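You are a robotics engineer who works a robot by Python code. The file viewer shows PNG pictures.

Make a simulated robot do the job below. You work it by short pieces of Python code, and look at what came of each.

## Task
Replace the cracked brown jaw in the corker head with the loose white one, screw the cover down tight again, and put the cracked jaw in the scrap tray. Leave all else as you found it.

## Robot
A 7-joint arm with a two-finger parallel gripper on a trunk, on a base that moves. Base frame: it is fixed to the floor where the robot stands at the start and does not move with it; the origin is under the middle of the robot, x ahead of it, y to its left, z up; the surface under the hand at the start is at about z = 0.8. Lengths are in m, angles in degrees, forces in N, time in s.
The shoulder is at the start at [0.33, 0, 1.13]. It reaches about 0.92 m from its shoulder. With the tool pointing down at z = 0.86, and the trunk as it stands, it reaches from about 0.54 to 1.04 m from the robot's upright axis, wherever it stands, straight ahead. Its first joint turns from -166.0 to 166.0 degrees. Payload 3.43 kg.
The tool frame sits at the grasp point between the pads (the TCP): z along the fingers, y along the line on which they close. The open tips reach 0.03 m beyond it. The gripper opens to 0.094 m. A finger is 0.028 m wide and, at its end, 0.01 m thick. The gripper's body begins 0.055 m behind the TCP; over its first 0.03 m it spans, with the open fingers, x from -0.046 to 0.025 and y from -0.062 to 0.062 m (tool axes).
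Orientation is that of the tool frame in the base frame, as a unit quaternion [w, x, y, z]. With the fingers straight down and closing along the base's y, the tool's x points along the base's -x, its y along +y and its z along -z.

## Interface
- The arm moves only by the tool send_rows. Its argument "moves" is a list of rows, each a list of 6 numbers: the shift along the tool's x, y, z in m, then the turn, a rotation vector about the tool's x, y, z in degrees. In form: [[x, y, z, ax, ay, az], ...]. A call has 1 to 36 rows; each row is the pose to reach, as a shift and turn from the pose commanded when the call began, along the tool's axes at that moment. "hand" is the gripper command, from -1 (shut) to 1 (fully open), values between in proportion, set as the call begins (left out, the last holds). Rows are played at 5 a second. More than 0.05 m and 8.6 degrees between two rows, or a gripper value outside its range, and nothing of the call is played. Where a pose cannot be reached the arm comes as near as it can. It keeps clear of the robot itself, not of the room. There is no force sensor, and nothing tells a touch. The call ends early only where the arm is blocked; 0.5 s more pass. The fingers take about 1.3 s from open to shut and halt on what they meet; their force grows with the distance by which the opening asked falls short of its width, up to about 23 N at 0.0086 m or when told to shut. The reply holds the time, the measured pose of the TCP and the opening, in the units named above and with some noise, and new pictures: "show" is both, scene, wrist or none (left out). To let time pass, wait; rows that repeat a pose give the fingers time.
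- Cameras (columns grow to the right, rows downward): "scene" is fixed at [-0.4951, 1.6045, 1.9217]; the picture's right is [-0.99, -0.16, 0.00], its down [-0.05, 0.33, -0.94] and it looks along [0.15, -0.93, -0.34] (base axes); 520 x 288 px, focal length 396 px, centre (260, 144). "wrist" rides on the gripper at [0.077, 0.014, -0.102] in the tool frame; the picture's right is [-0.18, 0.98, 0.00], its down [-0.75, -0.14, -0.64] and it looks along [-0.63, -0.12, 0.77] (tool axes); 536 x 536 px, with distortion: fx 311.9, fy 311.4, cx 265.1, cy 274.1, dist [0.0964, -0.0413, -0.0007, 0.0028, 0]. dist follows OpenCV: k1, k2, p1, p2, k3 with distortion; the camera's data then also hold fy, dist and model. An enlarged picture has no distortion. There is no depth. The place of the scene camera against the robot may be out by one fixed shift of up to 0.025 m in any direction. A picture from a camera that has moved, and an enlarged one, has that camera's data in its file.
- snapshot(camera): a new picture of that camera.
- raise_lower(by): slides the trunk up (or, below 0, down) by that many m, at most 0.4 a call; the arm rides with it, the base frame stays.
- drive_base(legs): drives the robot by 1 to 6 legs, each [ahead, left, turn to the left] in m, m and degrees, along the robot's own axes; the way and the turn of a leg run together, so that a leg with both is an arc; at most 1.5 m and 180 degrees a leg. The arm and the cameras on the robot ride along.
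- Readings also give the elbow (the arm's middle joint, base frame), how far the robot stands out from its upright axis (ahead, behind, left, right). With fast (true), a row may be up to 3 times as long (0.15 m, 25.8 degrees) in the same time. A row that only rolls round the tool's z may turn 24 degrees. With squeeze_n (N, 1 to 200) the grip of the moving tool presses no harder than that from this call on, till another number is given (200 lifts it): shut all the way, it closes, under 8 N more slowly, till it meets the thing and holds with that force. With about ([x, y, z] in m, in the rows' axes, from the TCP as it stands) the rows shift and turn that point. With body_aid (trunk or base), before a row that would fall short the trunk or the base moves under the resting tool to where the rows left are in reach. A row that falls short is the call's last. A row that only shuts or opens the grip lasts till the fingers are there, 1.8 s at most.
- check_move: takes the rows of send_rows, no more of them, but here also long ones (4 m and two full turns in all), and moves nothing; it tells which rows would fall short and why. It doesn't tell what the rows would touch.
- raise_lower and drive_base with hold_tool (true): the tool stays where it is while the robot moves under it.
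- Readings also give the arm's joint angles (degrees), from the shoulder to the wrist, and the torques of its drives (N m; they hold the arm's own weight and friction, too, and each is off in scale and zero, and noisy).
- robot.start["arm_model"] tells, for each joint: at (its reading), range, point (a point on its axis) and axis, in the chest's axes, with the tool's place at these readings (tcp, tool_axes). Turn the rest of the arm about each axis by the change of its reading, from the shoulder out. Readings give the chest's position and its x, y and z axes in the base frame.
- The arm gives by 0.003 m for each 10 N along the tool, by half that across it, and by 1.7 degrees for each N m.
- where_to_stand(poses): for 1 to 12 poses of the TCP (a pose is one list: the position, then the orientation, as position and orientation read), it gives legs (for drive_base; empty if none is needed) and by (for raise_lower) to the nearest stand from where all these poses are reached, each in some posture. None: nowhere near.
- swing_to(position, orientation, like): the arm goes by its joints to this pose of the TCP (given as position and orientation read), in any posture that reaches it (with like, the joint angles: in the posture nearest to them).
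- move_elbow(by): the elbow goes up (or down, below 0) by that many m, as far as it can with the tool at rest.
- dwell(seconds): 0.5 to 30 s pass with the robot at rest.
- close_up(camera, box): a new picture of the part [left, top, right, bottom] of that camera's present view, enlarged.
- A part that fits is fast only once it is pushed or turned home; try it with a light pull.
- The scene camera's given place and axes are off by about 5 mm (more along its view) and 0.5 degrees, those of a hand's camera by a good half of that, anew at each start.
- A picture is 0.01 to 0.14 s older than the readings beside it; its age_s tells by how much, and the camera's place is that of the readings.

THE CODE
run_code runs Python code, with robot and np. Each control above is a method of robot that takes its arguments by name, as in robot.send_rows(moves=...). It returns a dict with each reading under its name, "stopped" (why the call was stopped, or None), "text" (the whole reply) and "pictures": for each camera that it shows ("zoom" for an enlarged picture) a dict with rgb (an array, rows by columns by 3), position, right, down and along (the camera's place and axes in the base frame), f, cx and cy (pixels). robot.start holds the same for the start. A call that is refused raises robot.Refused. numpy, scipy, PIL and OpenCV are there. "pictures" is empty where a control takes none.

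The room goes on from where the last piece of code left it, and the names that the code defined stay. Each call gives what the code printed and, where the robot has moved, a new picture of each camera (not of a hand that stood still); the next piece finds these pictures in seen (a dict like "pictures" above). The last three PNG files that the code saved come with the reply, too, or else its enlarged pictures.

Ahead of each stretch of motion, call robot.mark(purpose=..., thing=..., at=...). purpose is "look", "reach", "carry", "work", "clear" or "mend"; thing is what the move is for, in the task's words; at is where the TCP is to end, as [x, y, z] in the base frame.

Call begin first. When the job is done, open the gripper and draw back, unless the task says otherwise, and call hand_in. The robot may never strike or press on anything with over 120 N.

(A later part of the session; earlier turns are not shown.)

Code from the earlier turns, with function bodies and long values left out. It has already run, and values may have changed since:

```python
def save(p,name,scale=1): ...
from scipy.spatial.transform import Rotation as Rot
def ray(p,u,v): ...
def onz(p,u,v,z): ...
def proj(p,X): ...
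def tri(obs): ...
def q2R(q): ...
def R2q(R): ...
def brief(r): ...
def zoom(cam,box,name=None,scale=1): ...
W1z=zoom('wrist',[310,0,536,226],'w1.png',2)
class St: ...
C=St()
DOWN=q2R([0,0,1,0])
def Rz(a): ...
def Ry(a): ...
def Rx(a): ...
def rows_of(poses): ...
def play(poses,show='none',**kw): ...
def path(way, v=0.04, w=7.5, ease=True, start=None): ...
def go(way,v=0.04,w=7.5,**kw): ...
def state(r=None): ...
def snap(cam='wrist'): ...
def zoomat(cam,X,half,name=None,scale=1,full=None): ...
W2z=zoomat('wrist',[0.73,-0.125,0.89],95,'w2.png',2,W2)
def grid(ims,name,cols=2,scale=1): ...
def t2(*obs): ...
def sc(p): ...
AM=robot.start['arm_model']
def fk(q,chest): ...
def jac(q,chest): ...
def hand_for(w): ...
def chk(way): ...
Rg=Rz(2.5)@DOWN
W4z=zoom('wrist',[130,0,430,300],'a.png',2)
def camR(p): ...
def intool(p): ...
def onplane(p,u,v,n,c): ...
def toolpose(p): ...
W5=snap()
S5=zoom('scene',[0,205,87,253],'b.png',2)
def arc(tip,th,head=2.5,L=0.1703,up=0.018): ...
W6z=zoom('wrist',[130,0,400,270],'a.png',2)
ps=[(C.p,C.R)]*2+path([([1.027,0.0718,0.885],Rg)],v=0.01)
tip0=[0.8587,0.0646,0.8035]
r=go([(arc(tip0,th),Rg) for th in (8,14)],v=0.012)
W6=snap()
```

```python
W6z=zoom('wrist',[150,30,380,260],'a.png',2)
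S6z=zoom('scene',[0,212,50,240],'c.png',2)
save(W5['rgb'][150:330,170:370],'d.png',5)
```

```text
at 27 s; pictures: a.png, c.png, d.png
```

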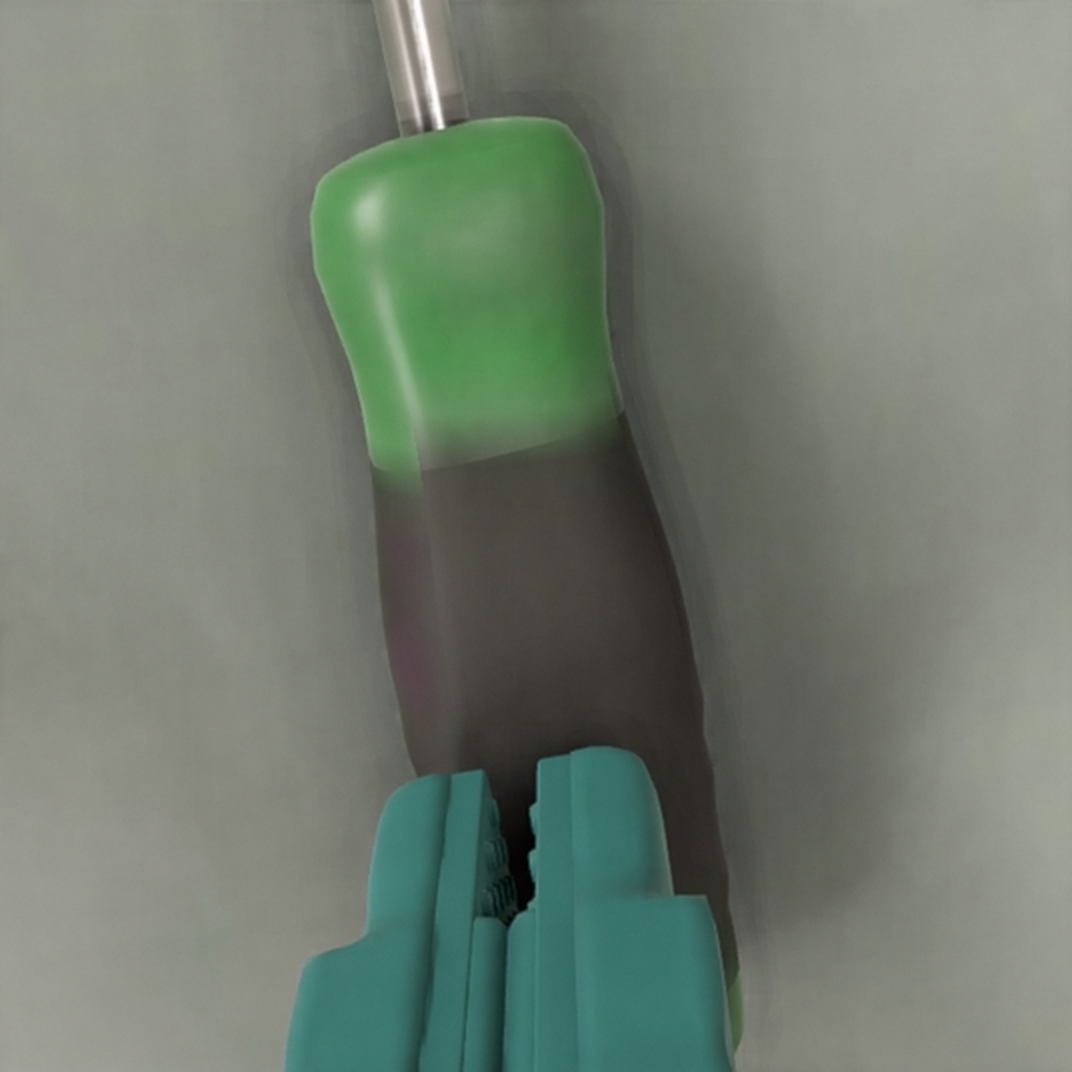

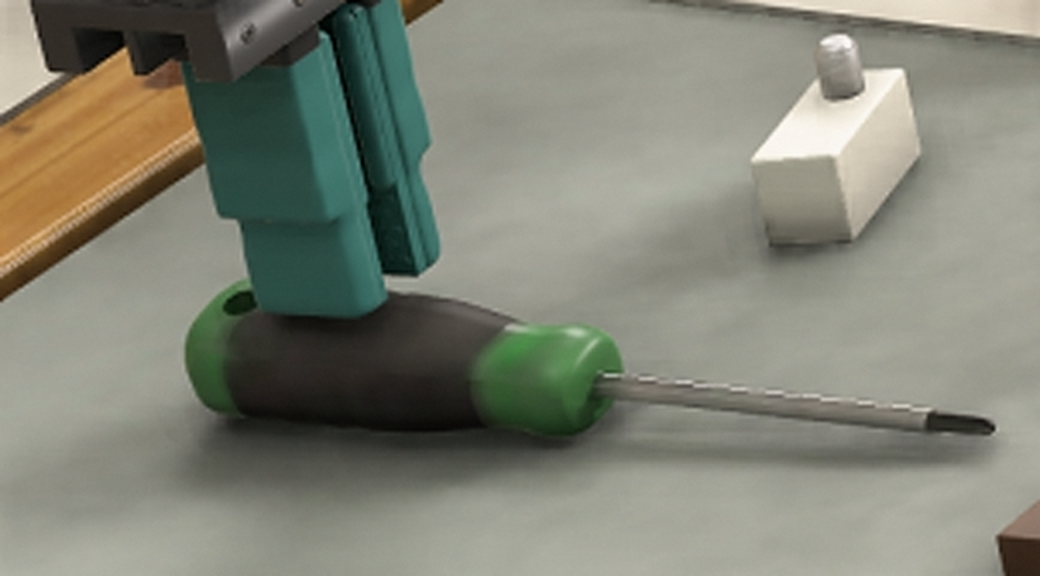

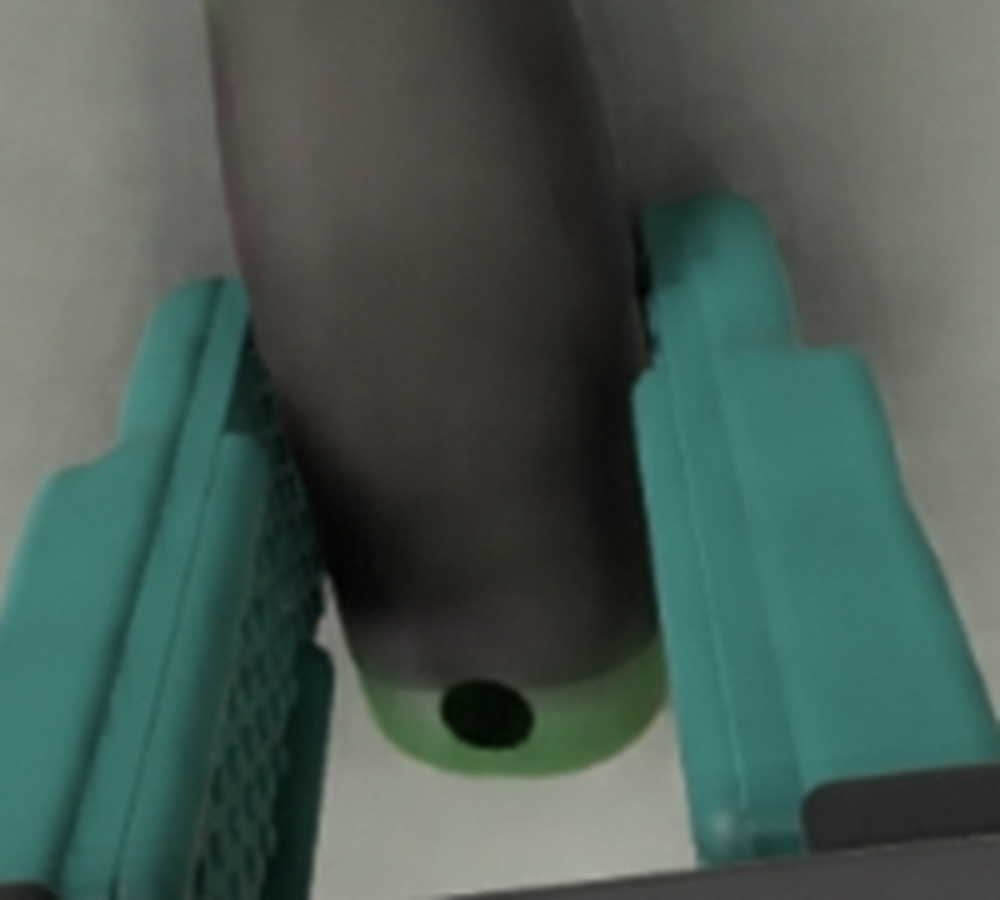

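```python
print(onplane(sc(S5),165/2,343/2,[0,1,0],0.0732+0.0167+0.008))
print('closed tips',onz(intool(W6z),483/2,770/2,0.03),onz(intool(W6z),538/2,760/2,0.03))
print('rail ends',onplane(intool(W6z),490/2,917/2,[1,0,0],0.012),onplane(intool(W6z),520/2,912/2,[1,0,0],0.012))
print('rail ends',onplane(intool(W4z),205/2,842/2,[1,0,0],0.012),onplane(intool(W4z),272/2,992/2,[1,0,0],-0.012),onplane(intool(W4z),738/2,926/2,[1,0,0],-0.012))
robot.mark(purpose='mend',thing='screwdriver',at=[1.027,0.073,0.832])
r=play([(C.p,C.R)],hand=hand_for(0.056),squeeze_n=200);state()
W7=snap();W7z=zoom('wrist',[150,60,380,290],'a.png',2)
S7z=zoom('scene',[0,212,50,240],'c.png',2)
L7=zoom('wrist',[160,195,260,295],'d.png',2)
```

```text
[1.0307 0.0979 0.8033]
closed tips [ 0.0133 -0.0032  0.03  ] [0.0133 0.0022 0.03  ]
rail ends [ 0.012  -0.0022  0.0049] [0.012  0.0004 0.0049]
rail ends [ 0.012  -0.0302  0.0045] [-0.012  -0.03    0.0056] [-0.012   0.0284  0.0057]
t 28.3 cmd [1.0238 0.0718 0.8627] err mm [-1.   1.6  0.6] deg [-0.    0.11  0.25] open 0.0555 
  q [-39.0, 72.4, 94.2, 54.1, -77.9, -76.7, -20.0] tau [0.64, 24.78, -7.96, 1.28, -0.84, -0.31, -0.06] elbow [0.7274, 0.1937, 1.1531] chest z 1.2681
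at 28 s; pictures: scene, wrist, a.png, c.png, d.png
```

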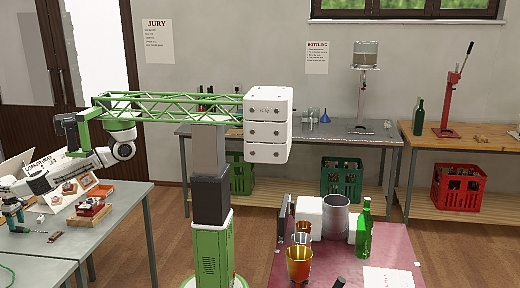

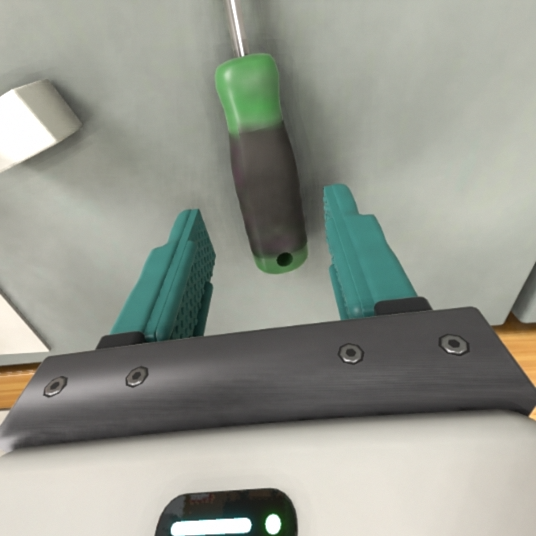

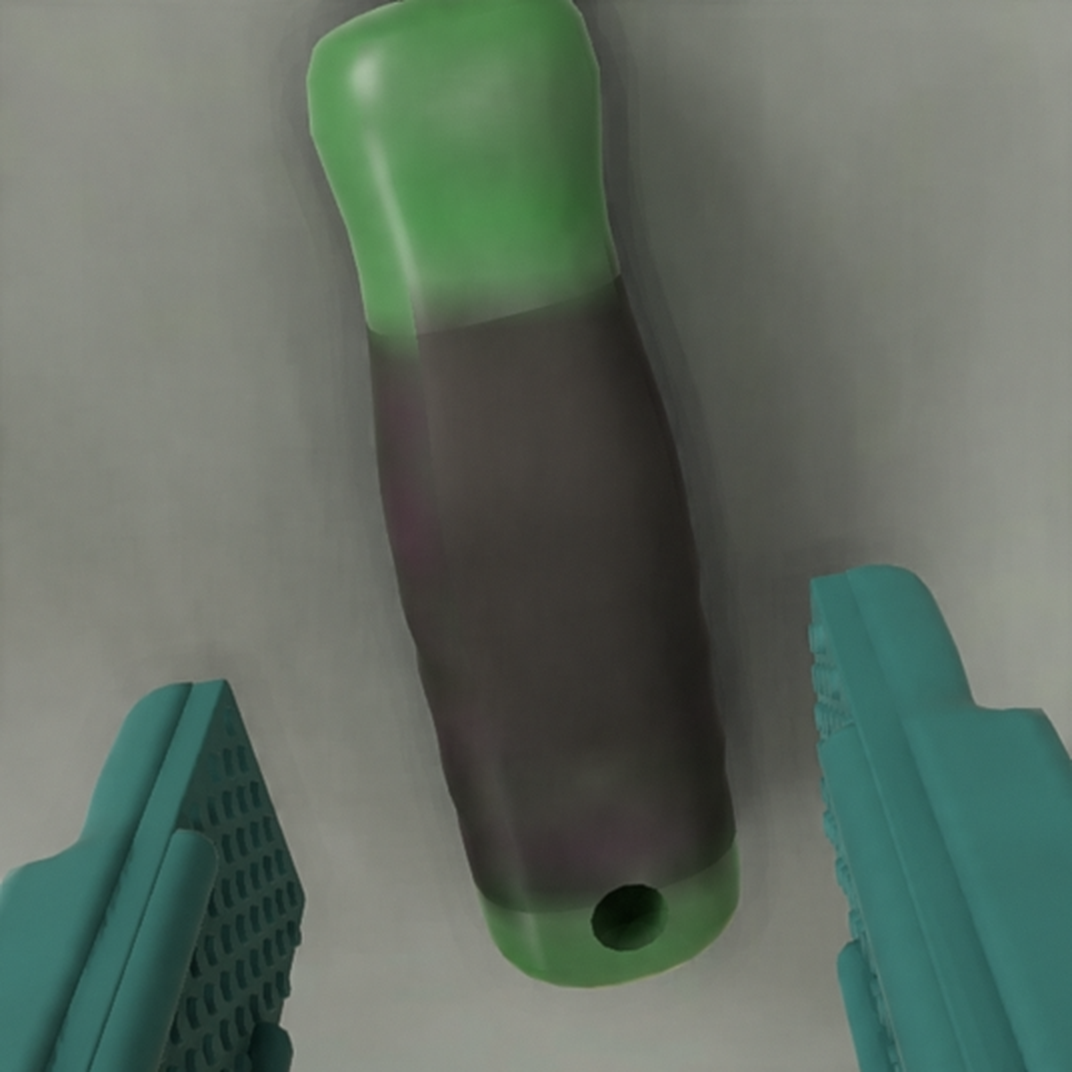

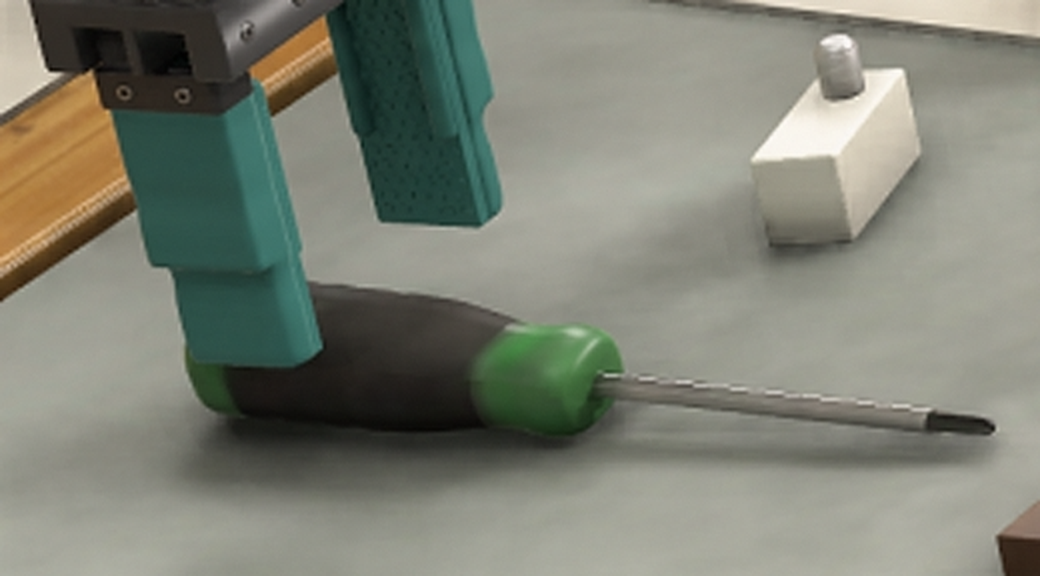

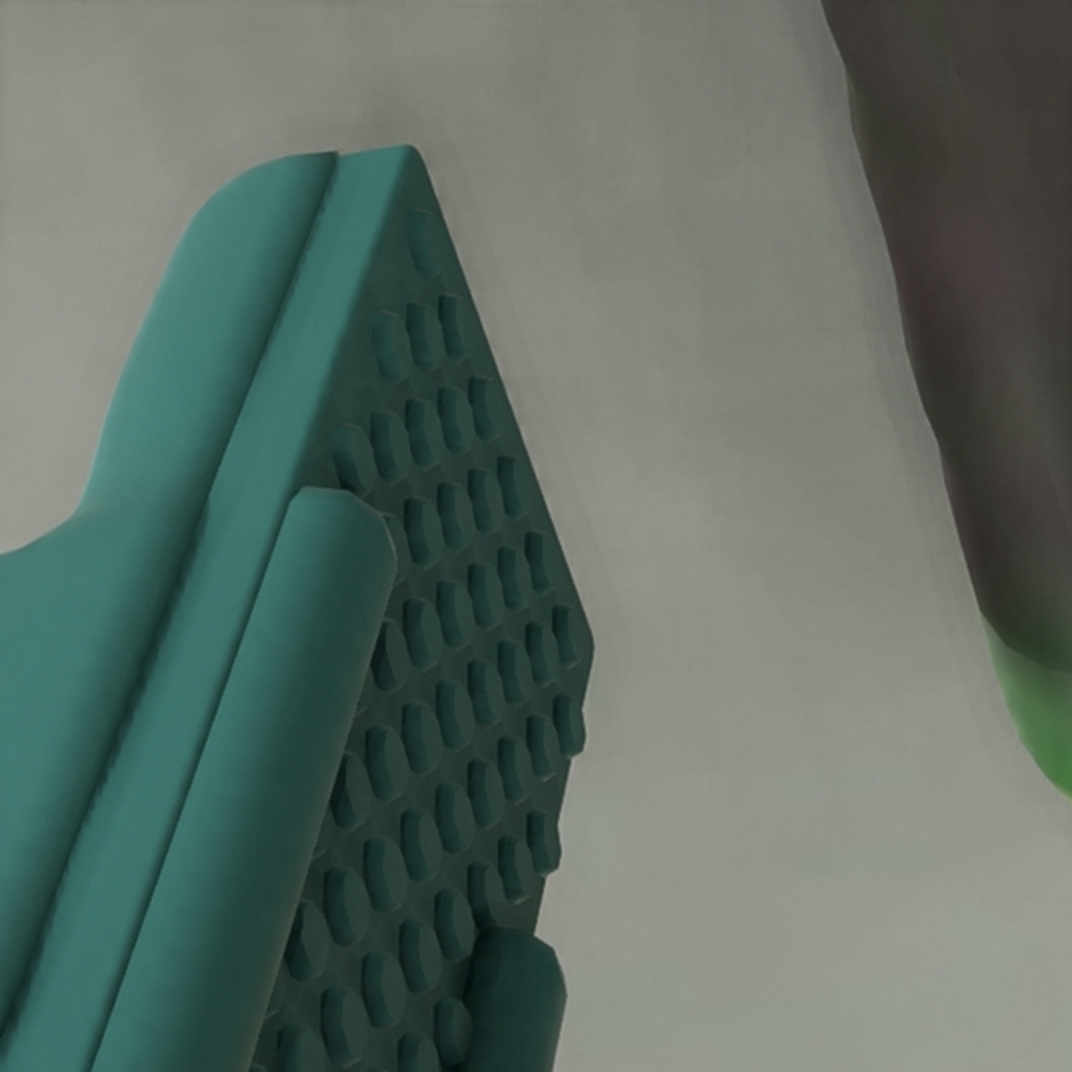

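```python
for a,b in (((400,590),(692,540)),((440,750),(712,700)),((483,905),(738,860)),((308,100),(600,75))):
    l=onz(W7z,a[0]/2,a[1]/2,0.816);rr=onz(W7z,b[0]/2,b[1]/2,0.816);print(l,rr,(l+rr)/2,rr[1]-l[1])
for z in (0.826,0.829,0.832): print('hole',onz(W7z,629/2,917/2,z))
print('hole',t2((W7z,629,917),(sc(S6z),238,302)))
print('root',t2((W6z,433,120),(sc(S6z),602,384)))
print('tip',onz(sc(S7z),996/2,429/2,0.8066))
for a,b in (((355,610),(573,580)),((405,810),(600,780))):
    l=onz(W4z,a[0]/2,a[1]/2,0.816);rr=onz(W4z,b[0]/2,b[1]/2,0.816);print(l,rr,(l+rr)/2,rr[1]-l[1])
print(onz(W4z,487/2,850/2,0.832))
```

```text
[1.0118 0.0594 0.816 ] [1.0105 0.0907 0.816 ] [1.0112 0.0751 0.816 ] 0.03132900419982886
[1.0318 0.0602 0.816 ] [1.0295 0.0917 0.816 ] [1.0306 0.0759 0.816 ] 0.03152105566036999
[1.0544 0.0615 0.816 ] [1.0519 0.0935 0.816 ] [1.0532 0.0775 0.816 ] 0.031971831195483746
[0.9661 0.0603 0.816 ] [0.9677 0.0857 0.816 ] [0.9669 0.073  0.816 ] 0.025430327497027325
hole [1.0512 0.0797 0.826 ]
hole [1.0489 0.0798 0.829 ]
hole [1.0466 0.0799 0.832 ]
hole (array([1.0496, 0.0804, 0.8307]), [0.0016, 0.0016])
root (array([0.9599, 0.0725, 0.8122]), [0.0009, 0.0009])
tip [0.8573 0.0682 0.8066]
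[1.018  0.0559 0.816 ] [1.0181 0.0882 0.816 ] [1.018 0.072 0.816] 0.03230242189362735
[1.0532 0.0566 0.816 ] [1.0521 0.0893 0.816 ] [1.0526 0.073  0.816 ] 0.03275663650966127
[1.0523 0.0706 0.832 ]
at 28 s; pictures: none, as the robot has not moved
```

```python
r=go([([1.027,0.0755,0.8315],Rg)],v=0.018);state()
r=play([(C.p,C.R)],hand=-1,squeeze_n=200);state()
W8=snap();W8z=zoom('wrist',[180,150,360,330],'a.png',2)
```

```text
t 29.3 cmd [1.027  0.0755 0.8315] err mm [-1.5  0.7  1.9] deg [-0.    0.23  0.25] open 0.0555 
  q [-37.3, 69.7, 93.8, 49.0, -76.7, -74.3, -17.1] tau [0.58, 25.28, -6.96, 1.26, -0.69, -0.11, 0.06] elbow [0.7266, 0.1801, 1.1386] chest z 1.2681
t 30.5 cmd [1.027  0.0755 0.8315] err mm [-0.3  0.4  1.8] deg [0.11 0.12 0.25] open 0.0332 
  q [-37.2, 69.7, 93.7, 48.9, -76.6, -74.2, -17.0] tau [0.36, 25.98, -7.12, 1.25, -0.86, -0.26, -0.05] elbow [0.7266, 0.1801, 1.1386] chest z 1.2681
at 31 s; pictures: scene, wrist, a.png
```

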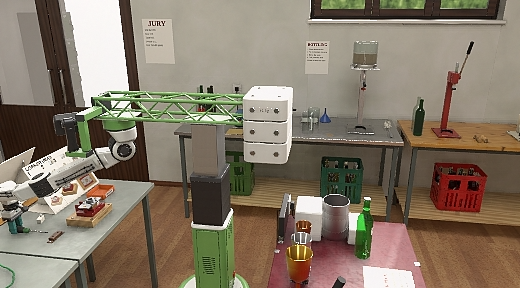

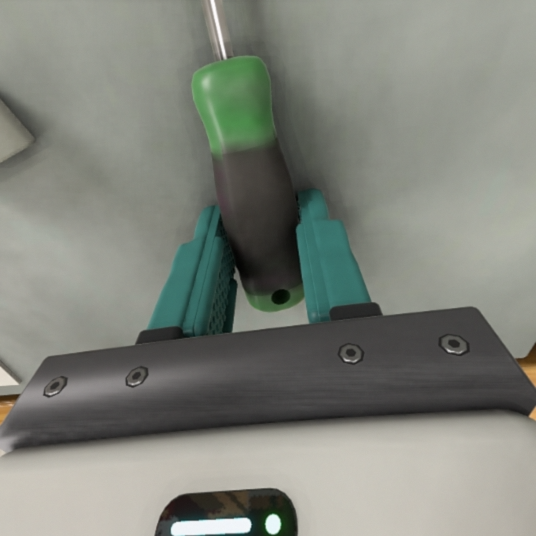

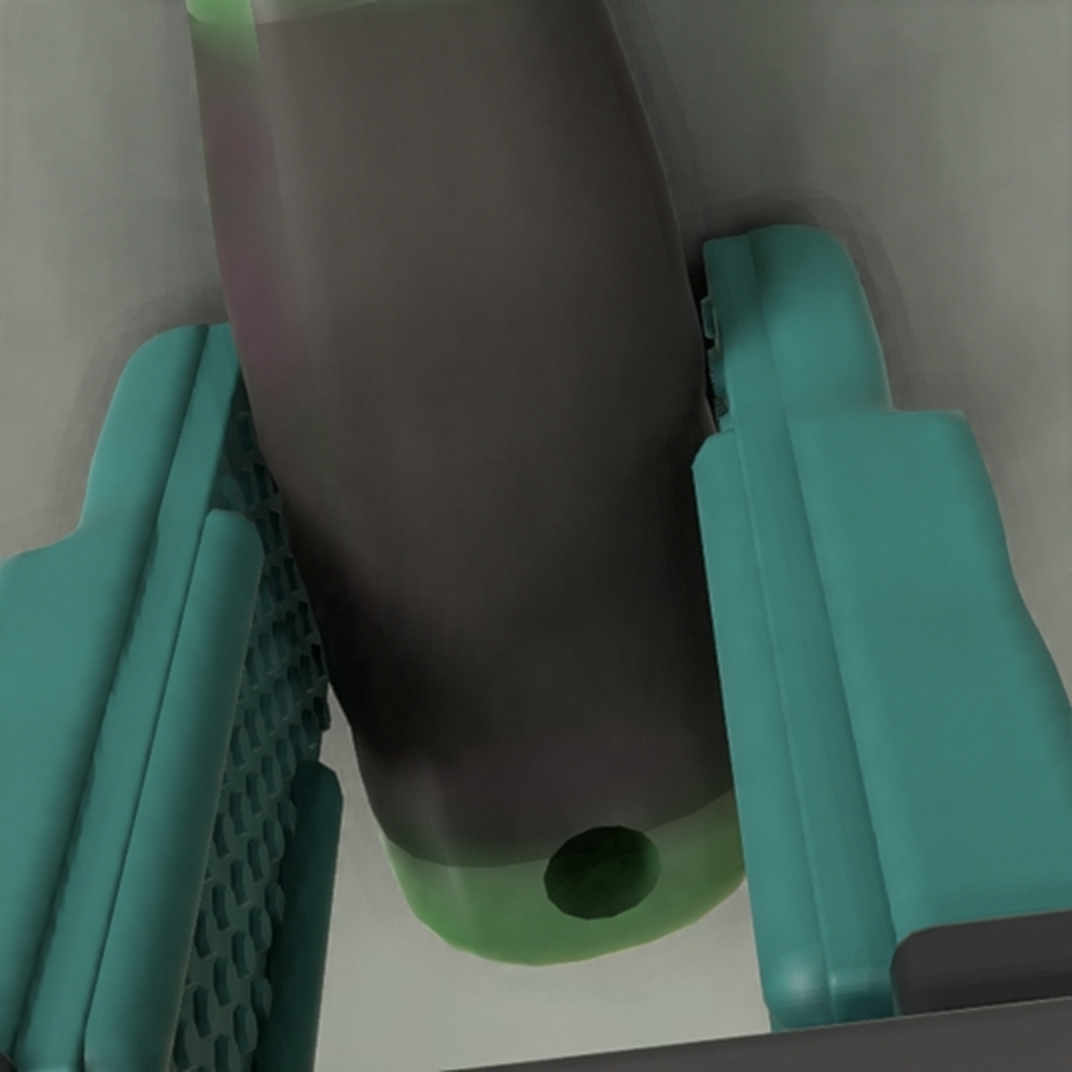

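```python
robot.mark(purpose='carry',thing='screwdriver',at=[0.727,-0.07,1.09])
r=go([([1.0265,0.0755,0.8435],Rg)],v=0.012);state()
W9=snap();W9z=zoom('wrist',[180,150,360,330],'a.png',2)
S9z=zoom('scene',[0,212,50,240],'c.png',2)
```

```text
t 31.3 cmd [1.0265 0.0755 0.8435] err mm [-0.5  1.3  1. ] deg [0.11 0.12 0.25] open 0.0332 
  q [-37.9, 71.3, 95.0, 50.7, -78.2, -74.6, -18.1] tau [0.11, 25.77, -7.78, 0.46, -0.98, -0.41, 0.04] elbow [0.7297, 0.1827, 1.1443] chest z 1.2681
at 31 s; pictures: scene, wrist, a.png, c.png
```

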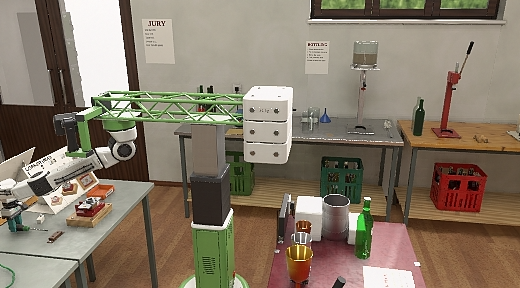

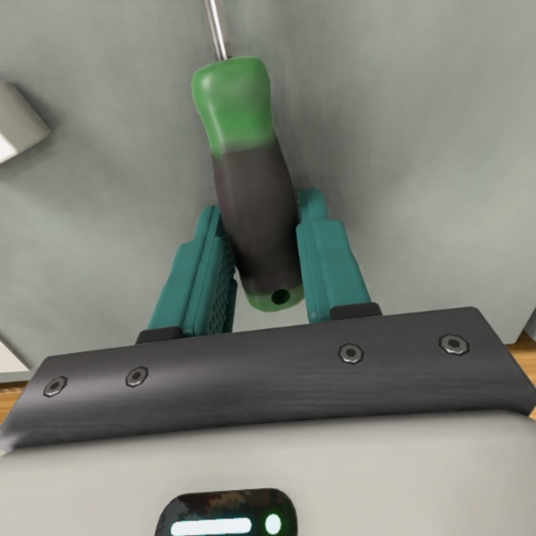

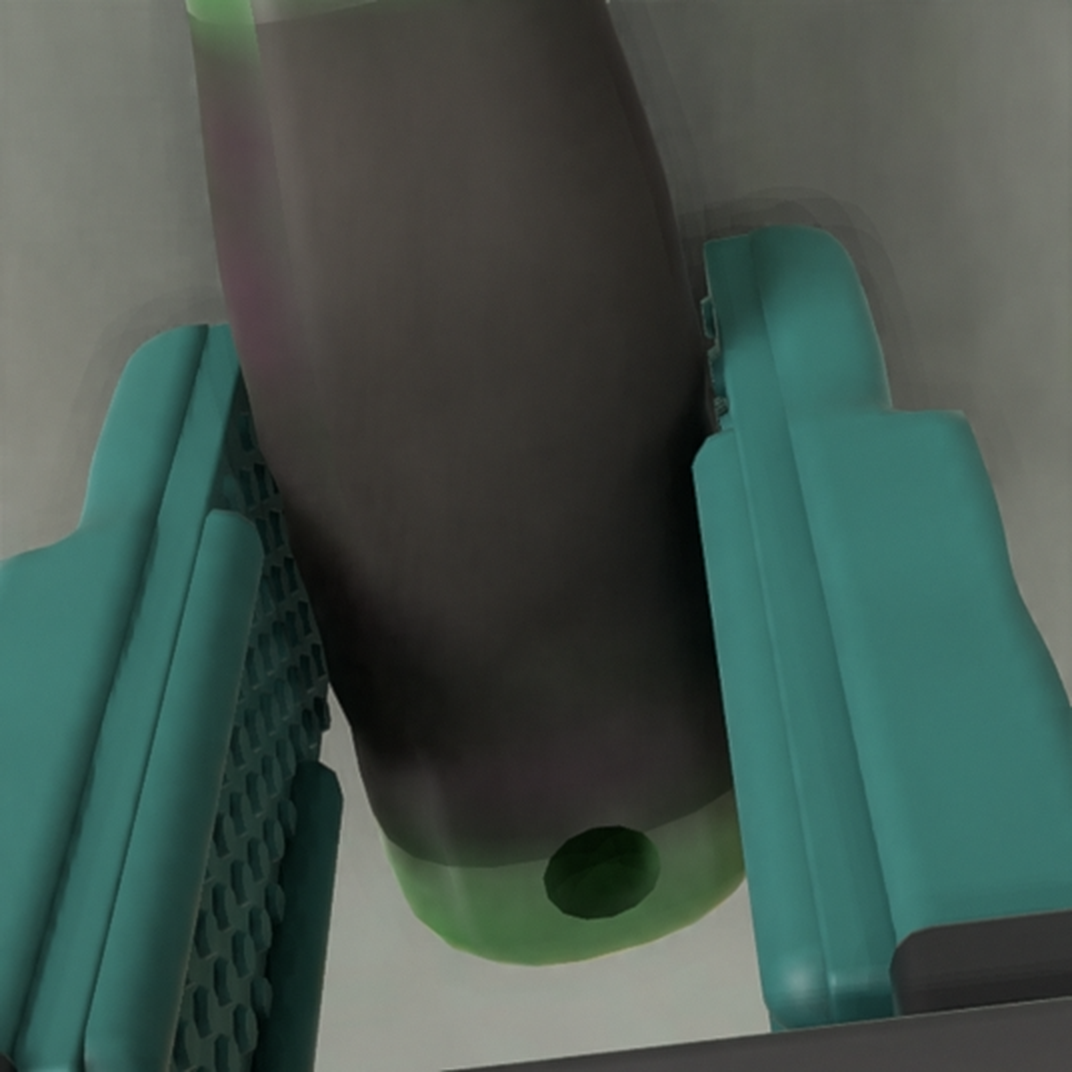

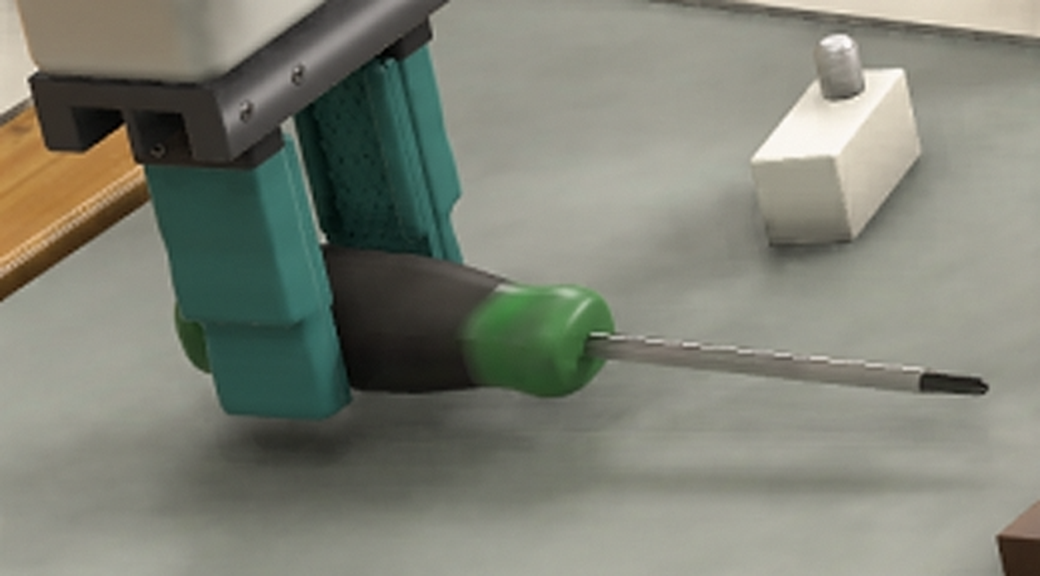

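```python
print('boss',t2((W1z,699,587),(W2z,593,519)))
for u,v in ((444,540),(742,500),(478,540),(710,500),(490,535),(692,505)): print(onz(W2z,u/2,v/2,0.9125))
Sh=zoom('wrist',[180,0,260,80],'a.png',2)
pT,RT=toolpose(W9); print(pT,C.p)
# driver axis in tool frame
a=onz(intool(Sh),430/2,0,0.0225); print(a)
```

```text
boss (array([ 0.726 , -0.1186,  0.9165]), [0.0006, 0.0006])
[ 0.7252 -0.1364  0.9125]
[ 0.7275 -0.1005  0.9125]
[ 0.726  -0.1323  0.9125]
[ 0.7268 -0.1042  0.9125]
[ 0.7257 -0.1308  0.9125]
[ 0.7269 -0.1064  0.9125]
[1.0266 0.0768 0.8442] [1.0265 0.0755 0.8435]
[ 0.0803 -0.0014  0.0225]
at 31 s; pictures: a.png
```

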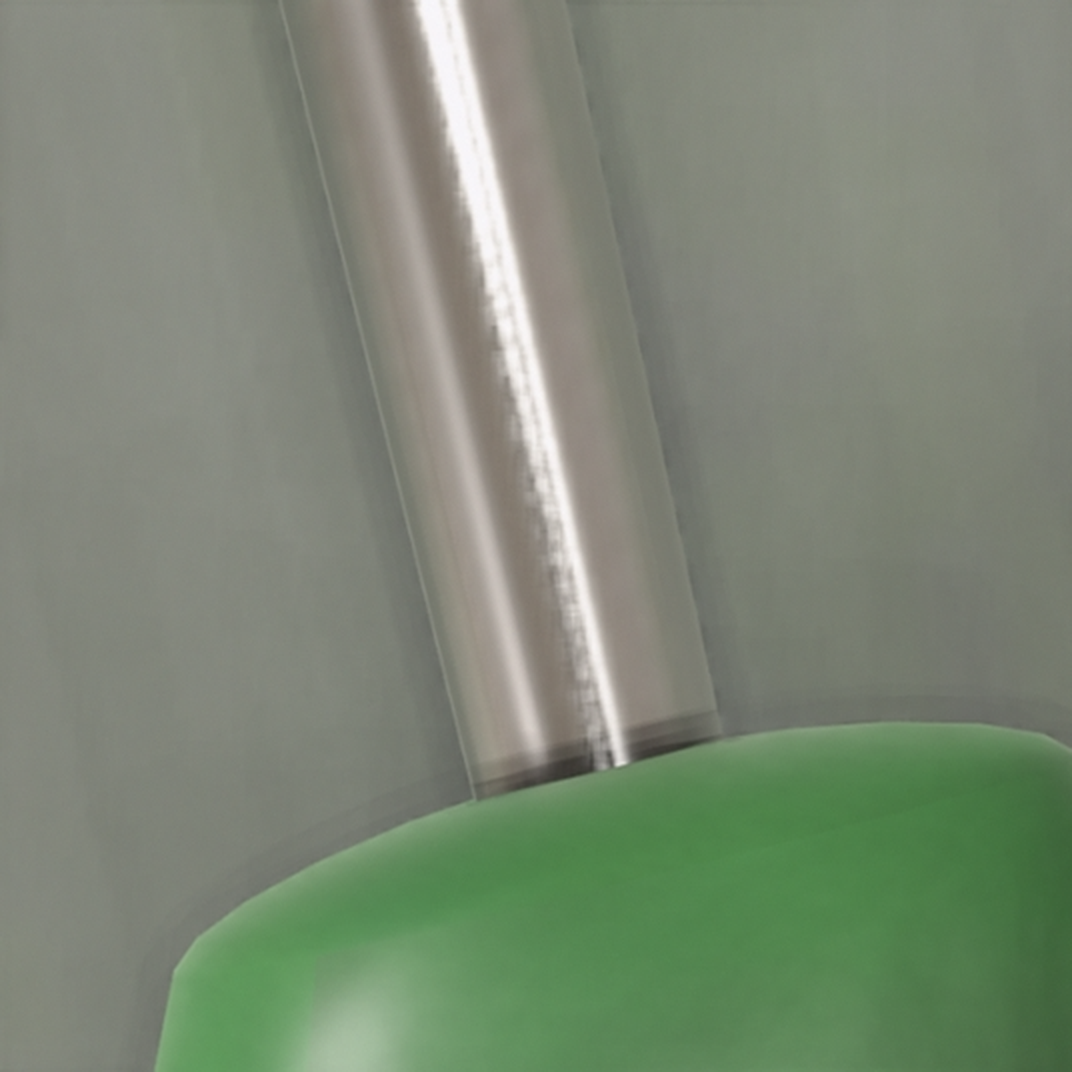

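```python
X=onplane(sc(S9z),989/2,388/2,[0,1,0],0.066);print(X,RT.T@(X-pT))
X=onplane(sc(S9z),592/2,346/2,[0,1,0],0.0725);print(X,RT.T@(X-pT))
RNG=np.array(AM['range'])
def sim(poses,q=None,chest=None,verbose=True,every=1):
    q=np.array(q if q is not None else C.last['joint angles'],float);chest=np.array(chest if chest is not None else C.last['chest position'])
    out=[]
    for p,R in poses:
        for it in range(30):
            a,Ra,P,A=fk(q,chest)
            e=np.r_[p-a,Rot.from_matrix(R@Ra.T).as_rotvec()*0.3]
            if np.linalg.norm(e)<2e-4:break
            J=np.vstack([np.cross(A,a-P).T,A.T*0.3])
            m=np.minimum(q-RNG[:,0],RNG[:,1]-q);Wt=np.diag(np.clip(m/25,0.02,1))
            dq=Wt@J.T@np.linalg.solve(J@Wt@J.T+1e-5*np.eye(6),e)
            q=np.clip(q+np.degrees(dq)*min(1,0.2/max(abs(dq).max(),1e-9)),RNG[:,0],RNG[:,1])
        out.append((q.copy(),np.linalg.norm(e),P[3].copy()))
    if verbose:
        for o in out[::every]+[out[-1]]: print(np.round(o[0]),round(o[1],4),np.round(o[2],2))
    return out
TIP=np.array([0.168,-0.0025,0.026]);GRP=np.array([0,0,0.017])
ax=(TIP-GRP)/np.linalg.norm(TIP-GRP)
def side_R(yaw):
    R=Rz(yaw)@Ry(-90)@DOWN
    v=R@ax;rv=np.cross(v,[0,0,-1]);return Rot.from_rotvec(rv/np.linalg.norm(rv)*np.arcsin(np.linalg.norm(rv))).as_matrix()@R
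BORE=np.array([0.7263,-0.1186,0.9155])
print(side_R(0))
for yaw in (-30,-60,-90):
    Rs=side_R(yaw);print('yaw',yaw)
    P1=BORE+[0,0,0.03]-Rs@TIP;P2=BORE+[0,0,-0.10]-Rs@TIP
    G=P2+Rs@GRP;Rt=Rz(yaw)@DOWN
    ps=path([([1.0,0.07,0.95],Rg),([0.86,0.0,1.12],Rz(yaw/2)@Ry(-50)@DOWN),(P1,Rs),(P2,Rs),(G-Rt@GRP,Rt)])
    sim(ps,every=5)
    print(robot.check_move(moves=rows_of(ps[:36]))['text'],len(ps))
```

```text
[0.8588 0.066  0.8168] [ 0.1681 -0.0029  0.0276]
[0.9616 0.0725 0.8226] [ 0.0651 -0.0012  0.0217]
[[-0.0535  0.0004  0.9986]
 [ 0.0149  0.9999  0.0004]
 [-0.9985  0.0149 -0.0535]]
yaw -30
[-40.  73.  95.  55. -78. -76. -20.] 0.0 [0.73 0.2  1.15]
[-59.  83.  91. 102. -72. -74. -40.] 0.0 [0.65 0.3  1.22]
[-75.  82.  83. 143. -47. -66. -56.] 0.0 [0.56 0.35 1.22]
[-148.   39.  147.  147.  -44.  -34.   20.] 0.0901 [0.26 0.13 0.96]
[-136.   43.  147.  147.  -28.  -38.    6.] 0.0135 [0.28 0.17 0.97]
[-53.  78. 102. 147. -43. -81. -67.] 0.016 [0.68 0.27 1.18]
[-41.  83.  97. 127. -80. -89. -57.] 0.0 [0.73 0.21 1.22]
[-41.  83.  97. 127. -80. -89. -57.] 0.0 [0.73 0.21 1.22]
would fall short: row 12, 13, 14, 15, 16, 17, 18, 19, 20, 21, 22, 23, 24, 25, 26, 27 (row 12: joint 4 at its end (1 is at the shoulder); short by 0.016 m and 3.0 degrees; another posture of the arm reaches the last pose; with body_aid the robot looks for a place from which the rows are in reach) 31
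yaw -60
[-40.  73.  95.  55. -78. -76. -20.] 0.0 [0.73 0.2  1.15]
[-59.  82.  91.  98. -75. -74. -32.] 0.0 [0.65 0.29 1.21]
[-78.  79.  83. 131. -67. -57. -27.] 0.0 [0.55 0.35 1.2 ]
[-94.  72. 108. 142. -77. -16.  12.] 0.0 [0.44 0.35 1.14]
[-79.  78. 138. 127. -58.  23.  10.] 0.0 [0.52 0.35 1.16]
[-84.  62. 108. 141. -60. -53.   3.] 0.0001 [0.5  0.32 1.08]
[-50.  71.  91. 133. -71. -92. -21.] 0.0 [0.69 0.24 1.14]
[-42.  74.  91. 127. -76. -99. -24.] 0.0 [0.72 0.21 1.17]
every row is in reach 33
yaw -90
[-40.  73.  95.  55. -78. -76. -20.] 0.0 [0.73 0.2  1.15]
[-57.  80.  90.  93. -78. -75. -25.] 0.0 [0.66 0.29 1.21]
[-75.  76.  84. 120. -79. -60.  -6.] 0.0 [0.56 0.34 1.18]
[ -87.   58.   89.  126. -101.  -53.   36.] 0.0 [0.48 0.31 1.07]
[ -95.   37.  103.  122. -117.  -67.   70.] 0.0 [0.45 0.22 0.97]
[ -96.   41.  110.  118. -103.  -69.   72.] 0.0 [0.44 0.23 0.98]
[-69.  61.  95. 129. -80. -76.  32.] 0.0 [0.58 0.29 1.08]
[-41.  76.  92. 127. -77. -97.   5.] 0.0 [0.73 0.21 1.18]
[-41.  76.  92. 127. -77. -97.   5.] 0.0 [0.73 0.21 1.18]
every row is in reach 36
at 31 s; pictures: scene, wrist
```

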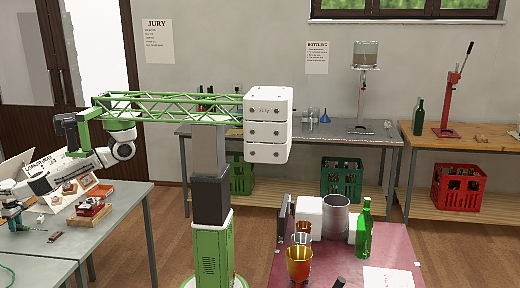

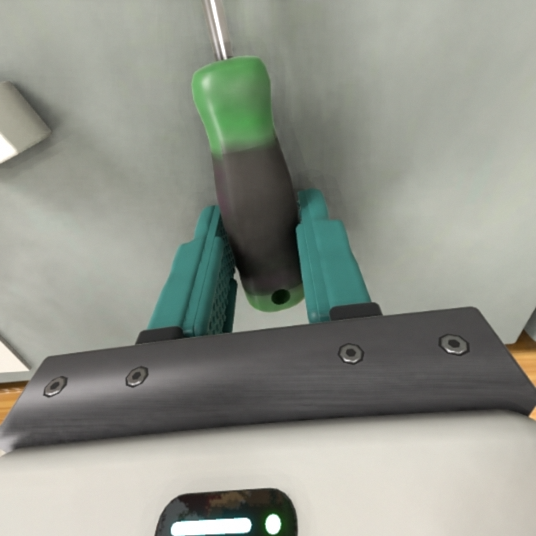

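```python
def slerp(Ra,Rb,t): return Ra@Rot.from_rotvec(Rot.from_matrix(Ra.T@Rb).as_rotvec()*t).as_matrix()
def bez(P,Ra,Rb,t0=0.0,t1=1.0,n=30):
    from math import comb
    P=[np.array(p,float) for p in P];m=len(P)-1;out=[]
    for s in np.linspace(0,1,n+1)[1:]:
        p=sum(comb(m,i)*s**i*(1-s)**(m-i)*P[i] for i in range(m+1))
        t=np.clip((s-t0)/(t1-t0),0,1);t=t*t*(3-2*t)*0.5+t*0.5
        out.append((p,slerp(Ra,Rb,t)))
    return out
TIP=np.array([0.168,-0.0029,0.027]);ax=(TIP-GRP)/np.linalg.norm(TIP-GRP)
Rs=side_R(-90);P1=BORE+[0,0,0.015]-Rs@TIP
way=bez([C.p,[1.02,0.08,1.02],[0.78,0.0,1.2],P1],C.R,Rs,0.1,0.95)
ps=path(way)
for p,R in ps: print(np.round(p,3),np.round(p+R@TIP,3))
print(robot.check_move(moves=rows_of(ps))['text'])
```

```text
[1.025 0.076 0.862] [0.857 0.065 0.835]
[1.017 0.074 0.9  ] [0.849 0.065 0.872]
[1.004 0.07  0.935] [0.838 0.07  0.897]
[0.988 0.065 0.965] [0.826 0.074 0.916]
[0.973 0.06  0.99 ] [0.815 0.077 0.928]
[0.957 0.054 1.012] [0.806 0.078 0.937]
[0.941 0.047 1.031] [0.798 0.078 0.944]
[0.925 0.041 1.048] [0.791 0.075 0.949]
[0.908 0.033 1.063] [0.785 0.071 0.952]
[0.892 0.026 1.077] [0.78  0.064 0.955]
[0.875 0.018 1.089] [0.775 0.055 0.957]
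[0.859 0.009 1.1  ] [0.771 0.045 0.959]
[ 0.842 -0.     1.11 ] [0.768 0.032 0.96 ]
[ 0.825 -0.01   1.118] [0.764 0.017 0.961]
[ 0.808 -0.021  1.124] [ 0.76  -0.001  0.962]
[ 0.791 -0.034  1.128] [ 0.756 -0.021  0.961]
[ 0.773 -0.048  1.128] [ 0.75  -0.045  0.96 ]
[ 0.754 -0.065  1.124] [ 0.744 -0.072  0.955]
[ 0.734 -0.089  1.111] [ 0.734 -0.105  0.942]
[ 0.726 -0.102  1.1  ] [ 0.726 -0.119  0.93 ]
every row is in reach
at 31 s; pictures: scene, wrist
```

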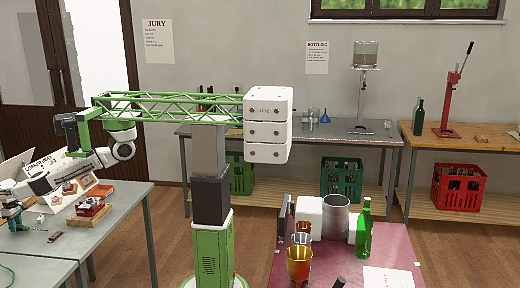

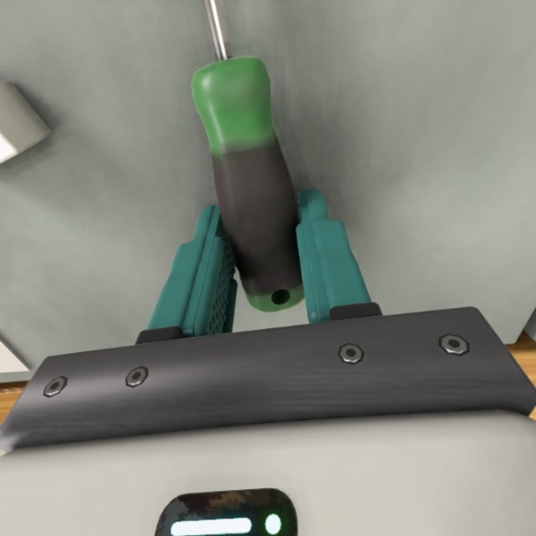

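```python
robot.mark(purpose='carry',thing='screwdriver',at=[0.726,-0.102,0.985])
r=play(ps);state()
Sx=zoom('scene',[70,180,120,215],'c.png',2)
print(proj(sc(Sx),C.p+C.R@TIP)*2,proj(sc(Sx),BORE)*2)
```

```text
t 35.8 cmd [ 0.7263 -0.1016  1.0998] err mm [-1.2 -2.1  1.2] deg [-0.2   0.19 -0.11] open 0.0332 
  q [-95.0, 27.5, 95.4, 122.7, -110.7, -77.2, 63.0] tau [1.11, 6.37, -4.92, 5.68, -1.14, 0.39, 0.03] elbow [0.4545, 0.1702, 0.9411] chest z 1.2695
[[423.5737 266.1912]] [[430.278  307.2277]]
at 36 s; pictures: scene, wrist, c.png
```

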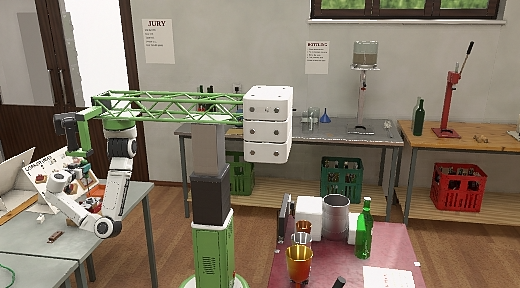

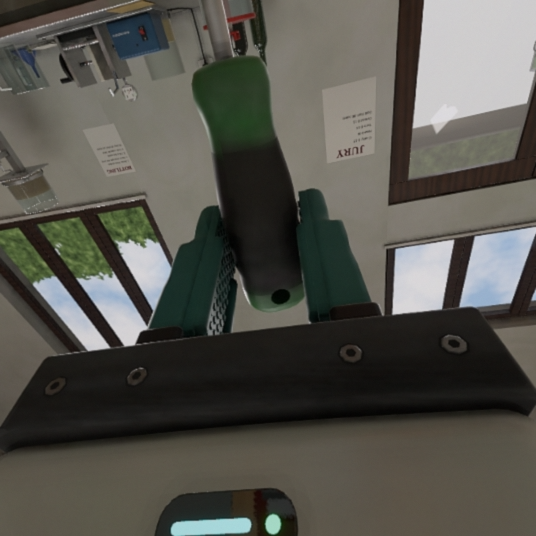

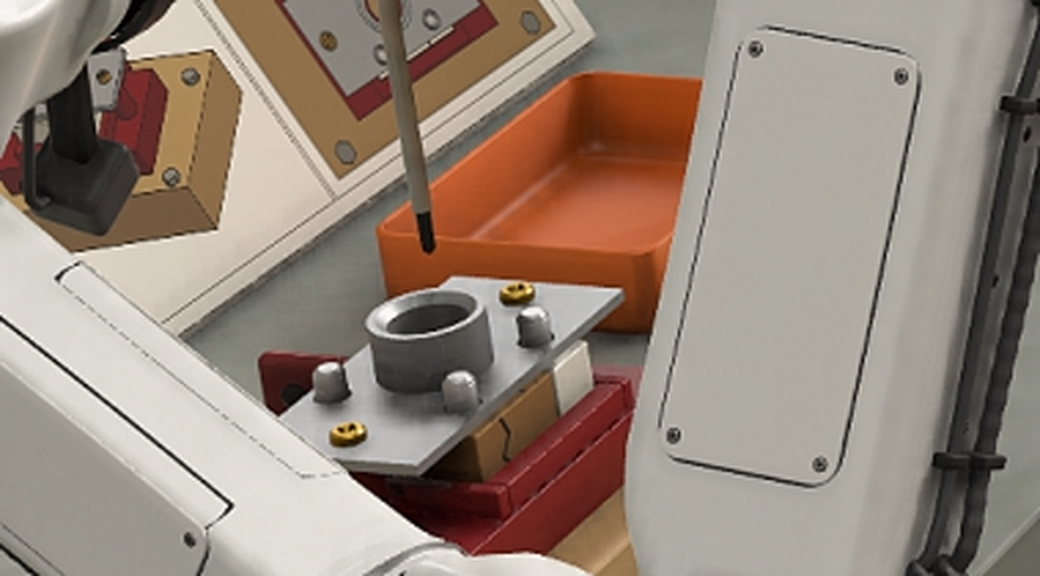

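```python
b=onz(sc(Sx),426/2,313/2,0.9155);t=onz(sc(Sx),431/2,253/2,0.9317);print(b,t,t-b)
corr=np.array([0.0008,0.004,0])
def tipto(X,R): return (np.array(X)-R@TIP,R)
B2=BORE+corr
r=go([tipto([B2[0],B2[1],0.91],Rs),tipto([B2[0],B2[1],0.861],Rs)],v=0.018);state()
Sx=zoom('scene',[70,180,120,215],'c.png',2)
```

```text
[ 0.7253 -0.1147  0.9155] [ 0.7275 -0.1256  0.9317] [ 0.0022 -0.0108  0.0162]
t 37.1 cmd [ 0.7271 -0.0976  1.0303] err mm [-1.  -1.7  1.5] deg [-0.14  0.24  0.06] open 0.0332 
  q [-107.8, 24.8, 109.0, 115.1, -108.6, -81.5, 74.9] tau [0.82, 3.83, -3.58, 7.39, -1.15, 0.11, -0.09] elbow [0.4187, 0.1524, 0.9316] chest z 1.2695
at 37 s; pictures: scene, wrist, c.png
```

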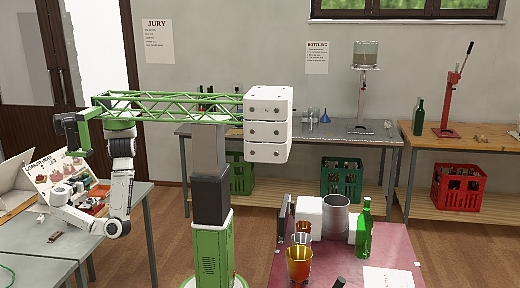

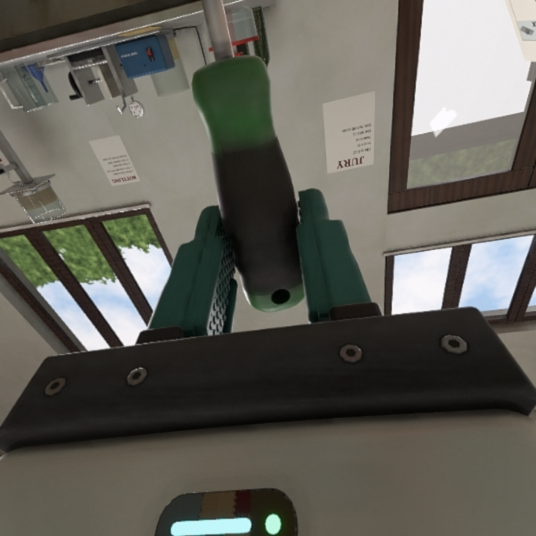

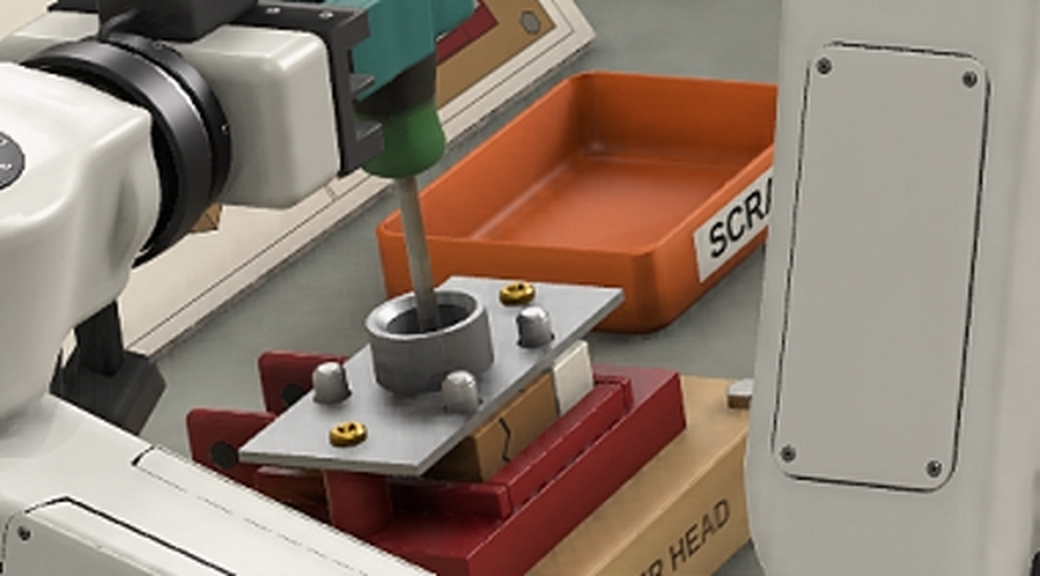

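```python
r=go([tipto([B2[0],B2[1],0.833],Rs)],v=0.014);state()
if abs(r['joint torques'][4]+1.15)<0.4:
    r=go([tipto([B2[0],B2[1],0.8125],Rs)],v=0.012);state()
Sx=zoom('scene',[70,180,120,215],'c.png',2)
```

```text
t 38.2 cmd [ 0.7271 -0.0976  1.0023] err mm [-1.3 -1.4  6.6] deg [-0.83  0.02 -0.18] open 0.0333 
  q [-111.0, 25.0, 113.4, 112.0, -109.1, -81.7, 79.9] tau [0.24, 7.65, -1.74, 0.06, 3.07, -0.96, 0.0] elbow [0.4062, 0.1465, 0.9266] chest z 1.2708
at 38 s; pictures: scene, wrist, c.png
```

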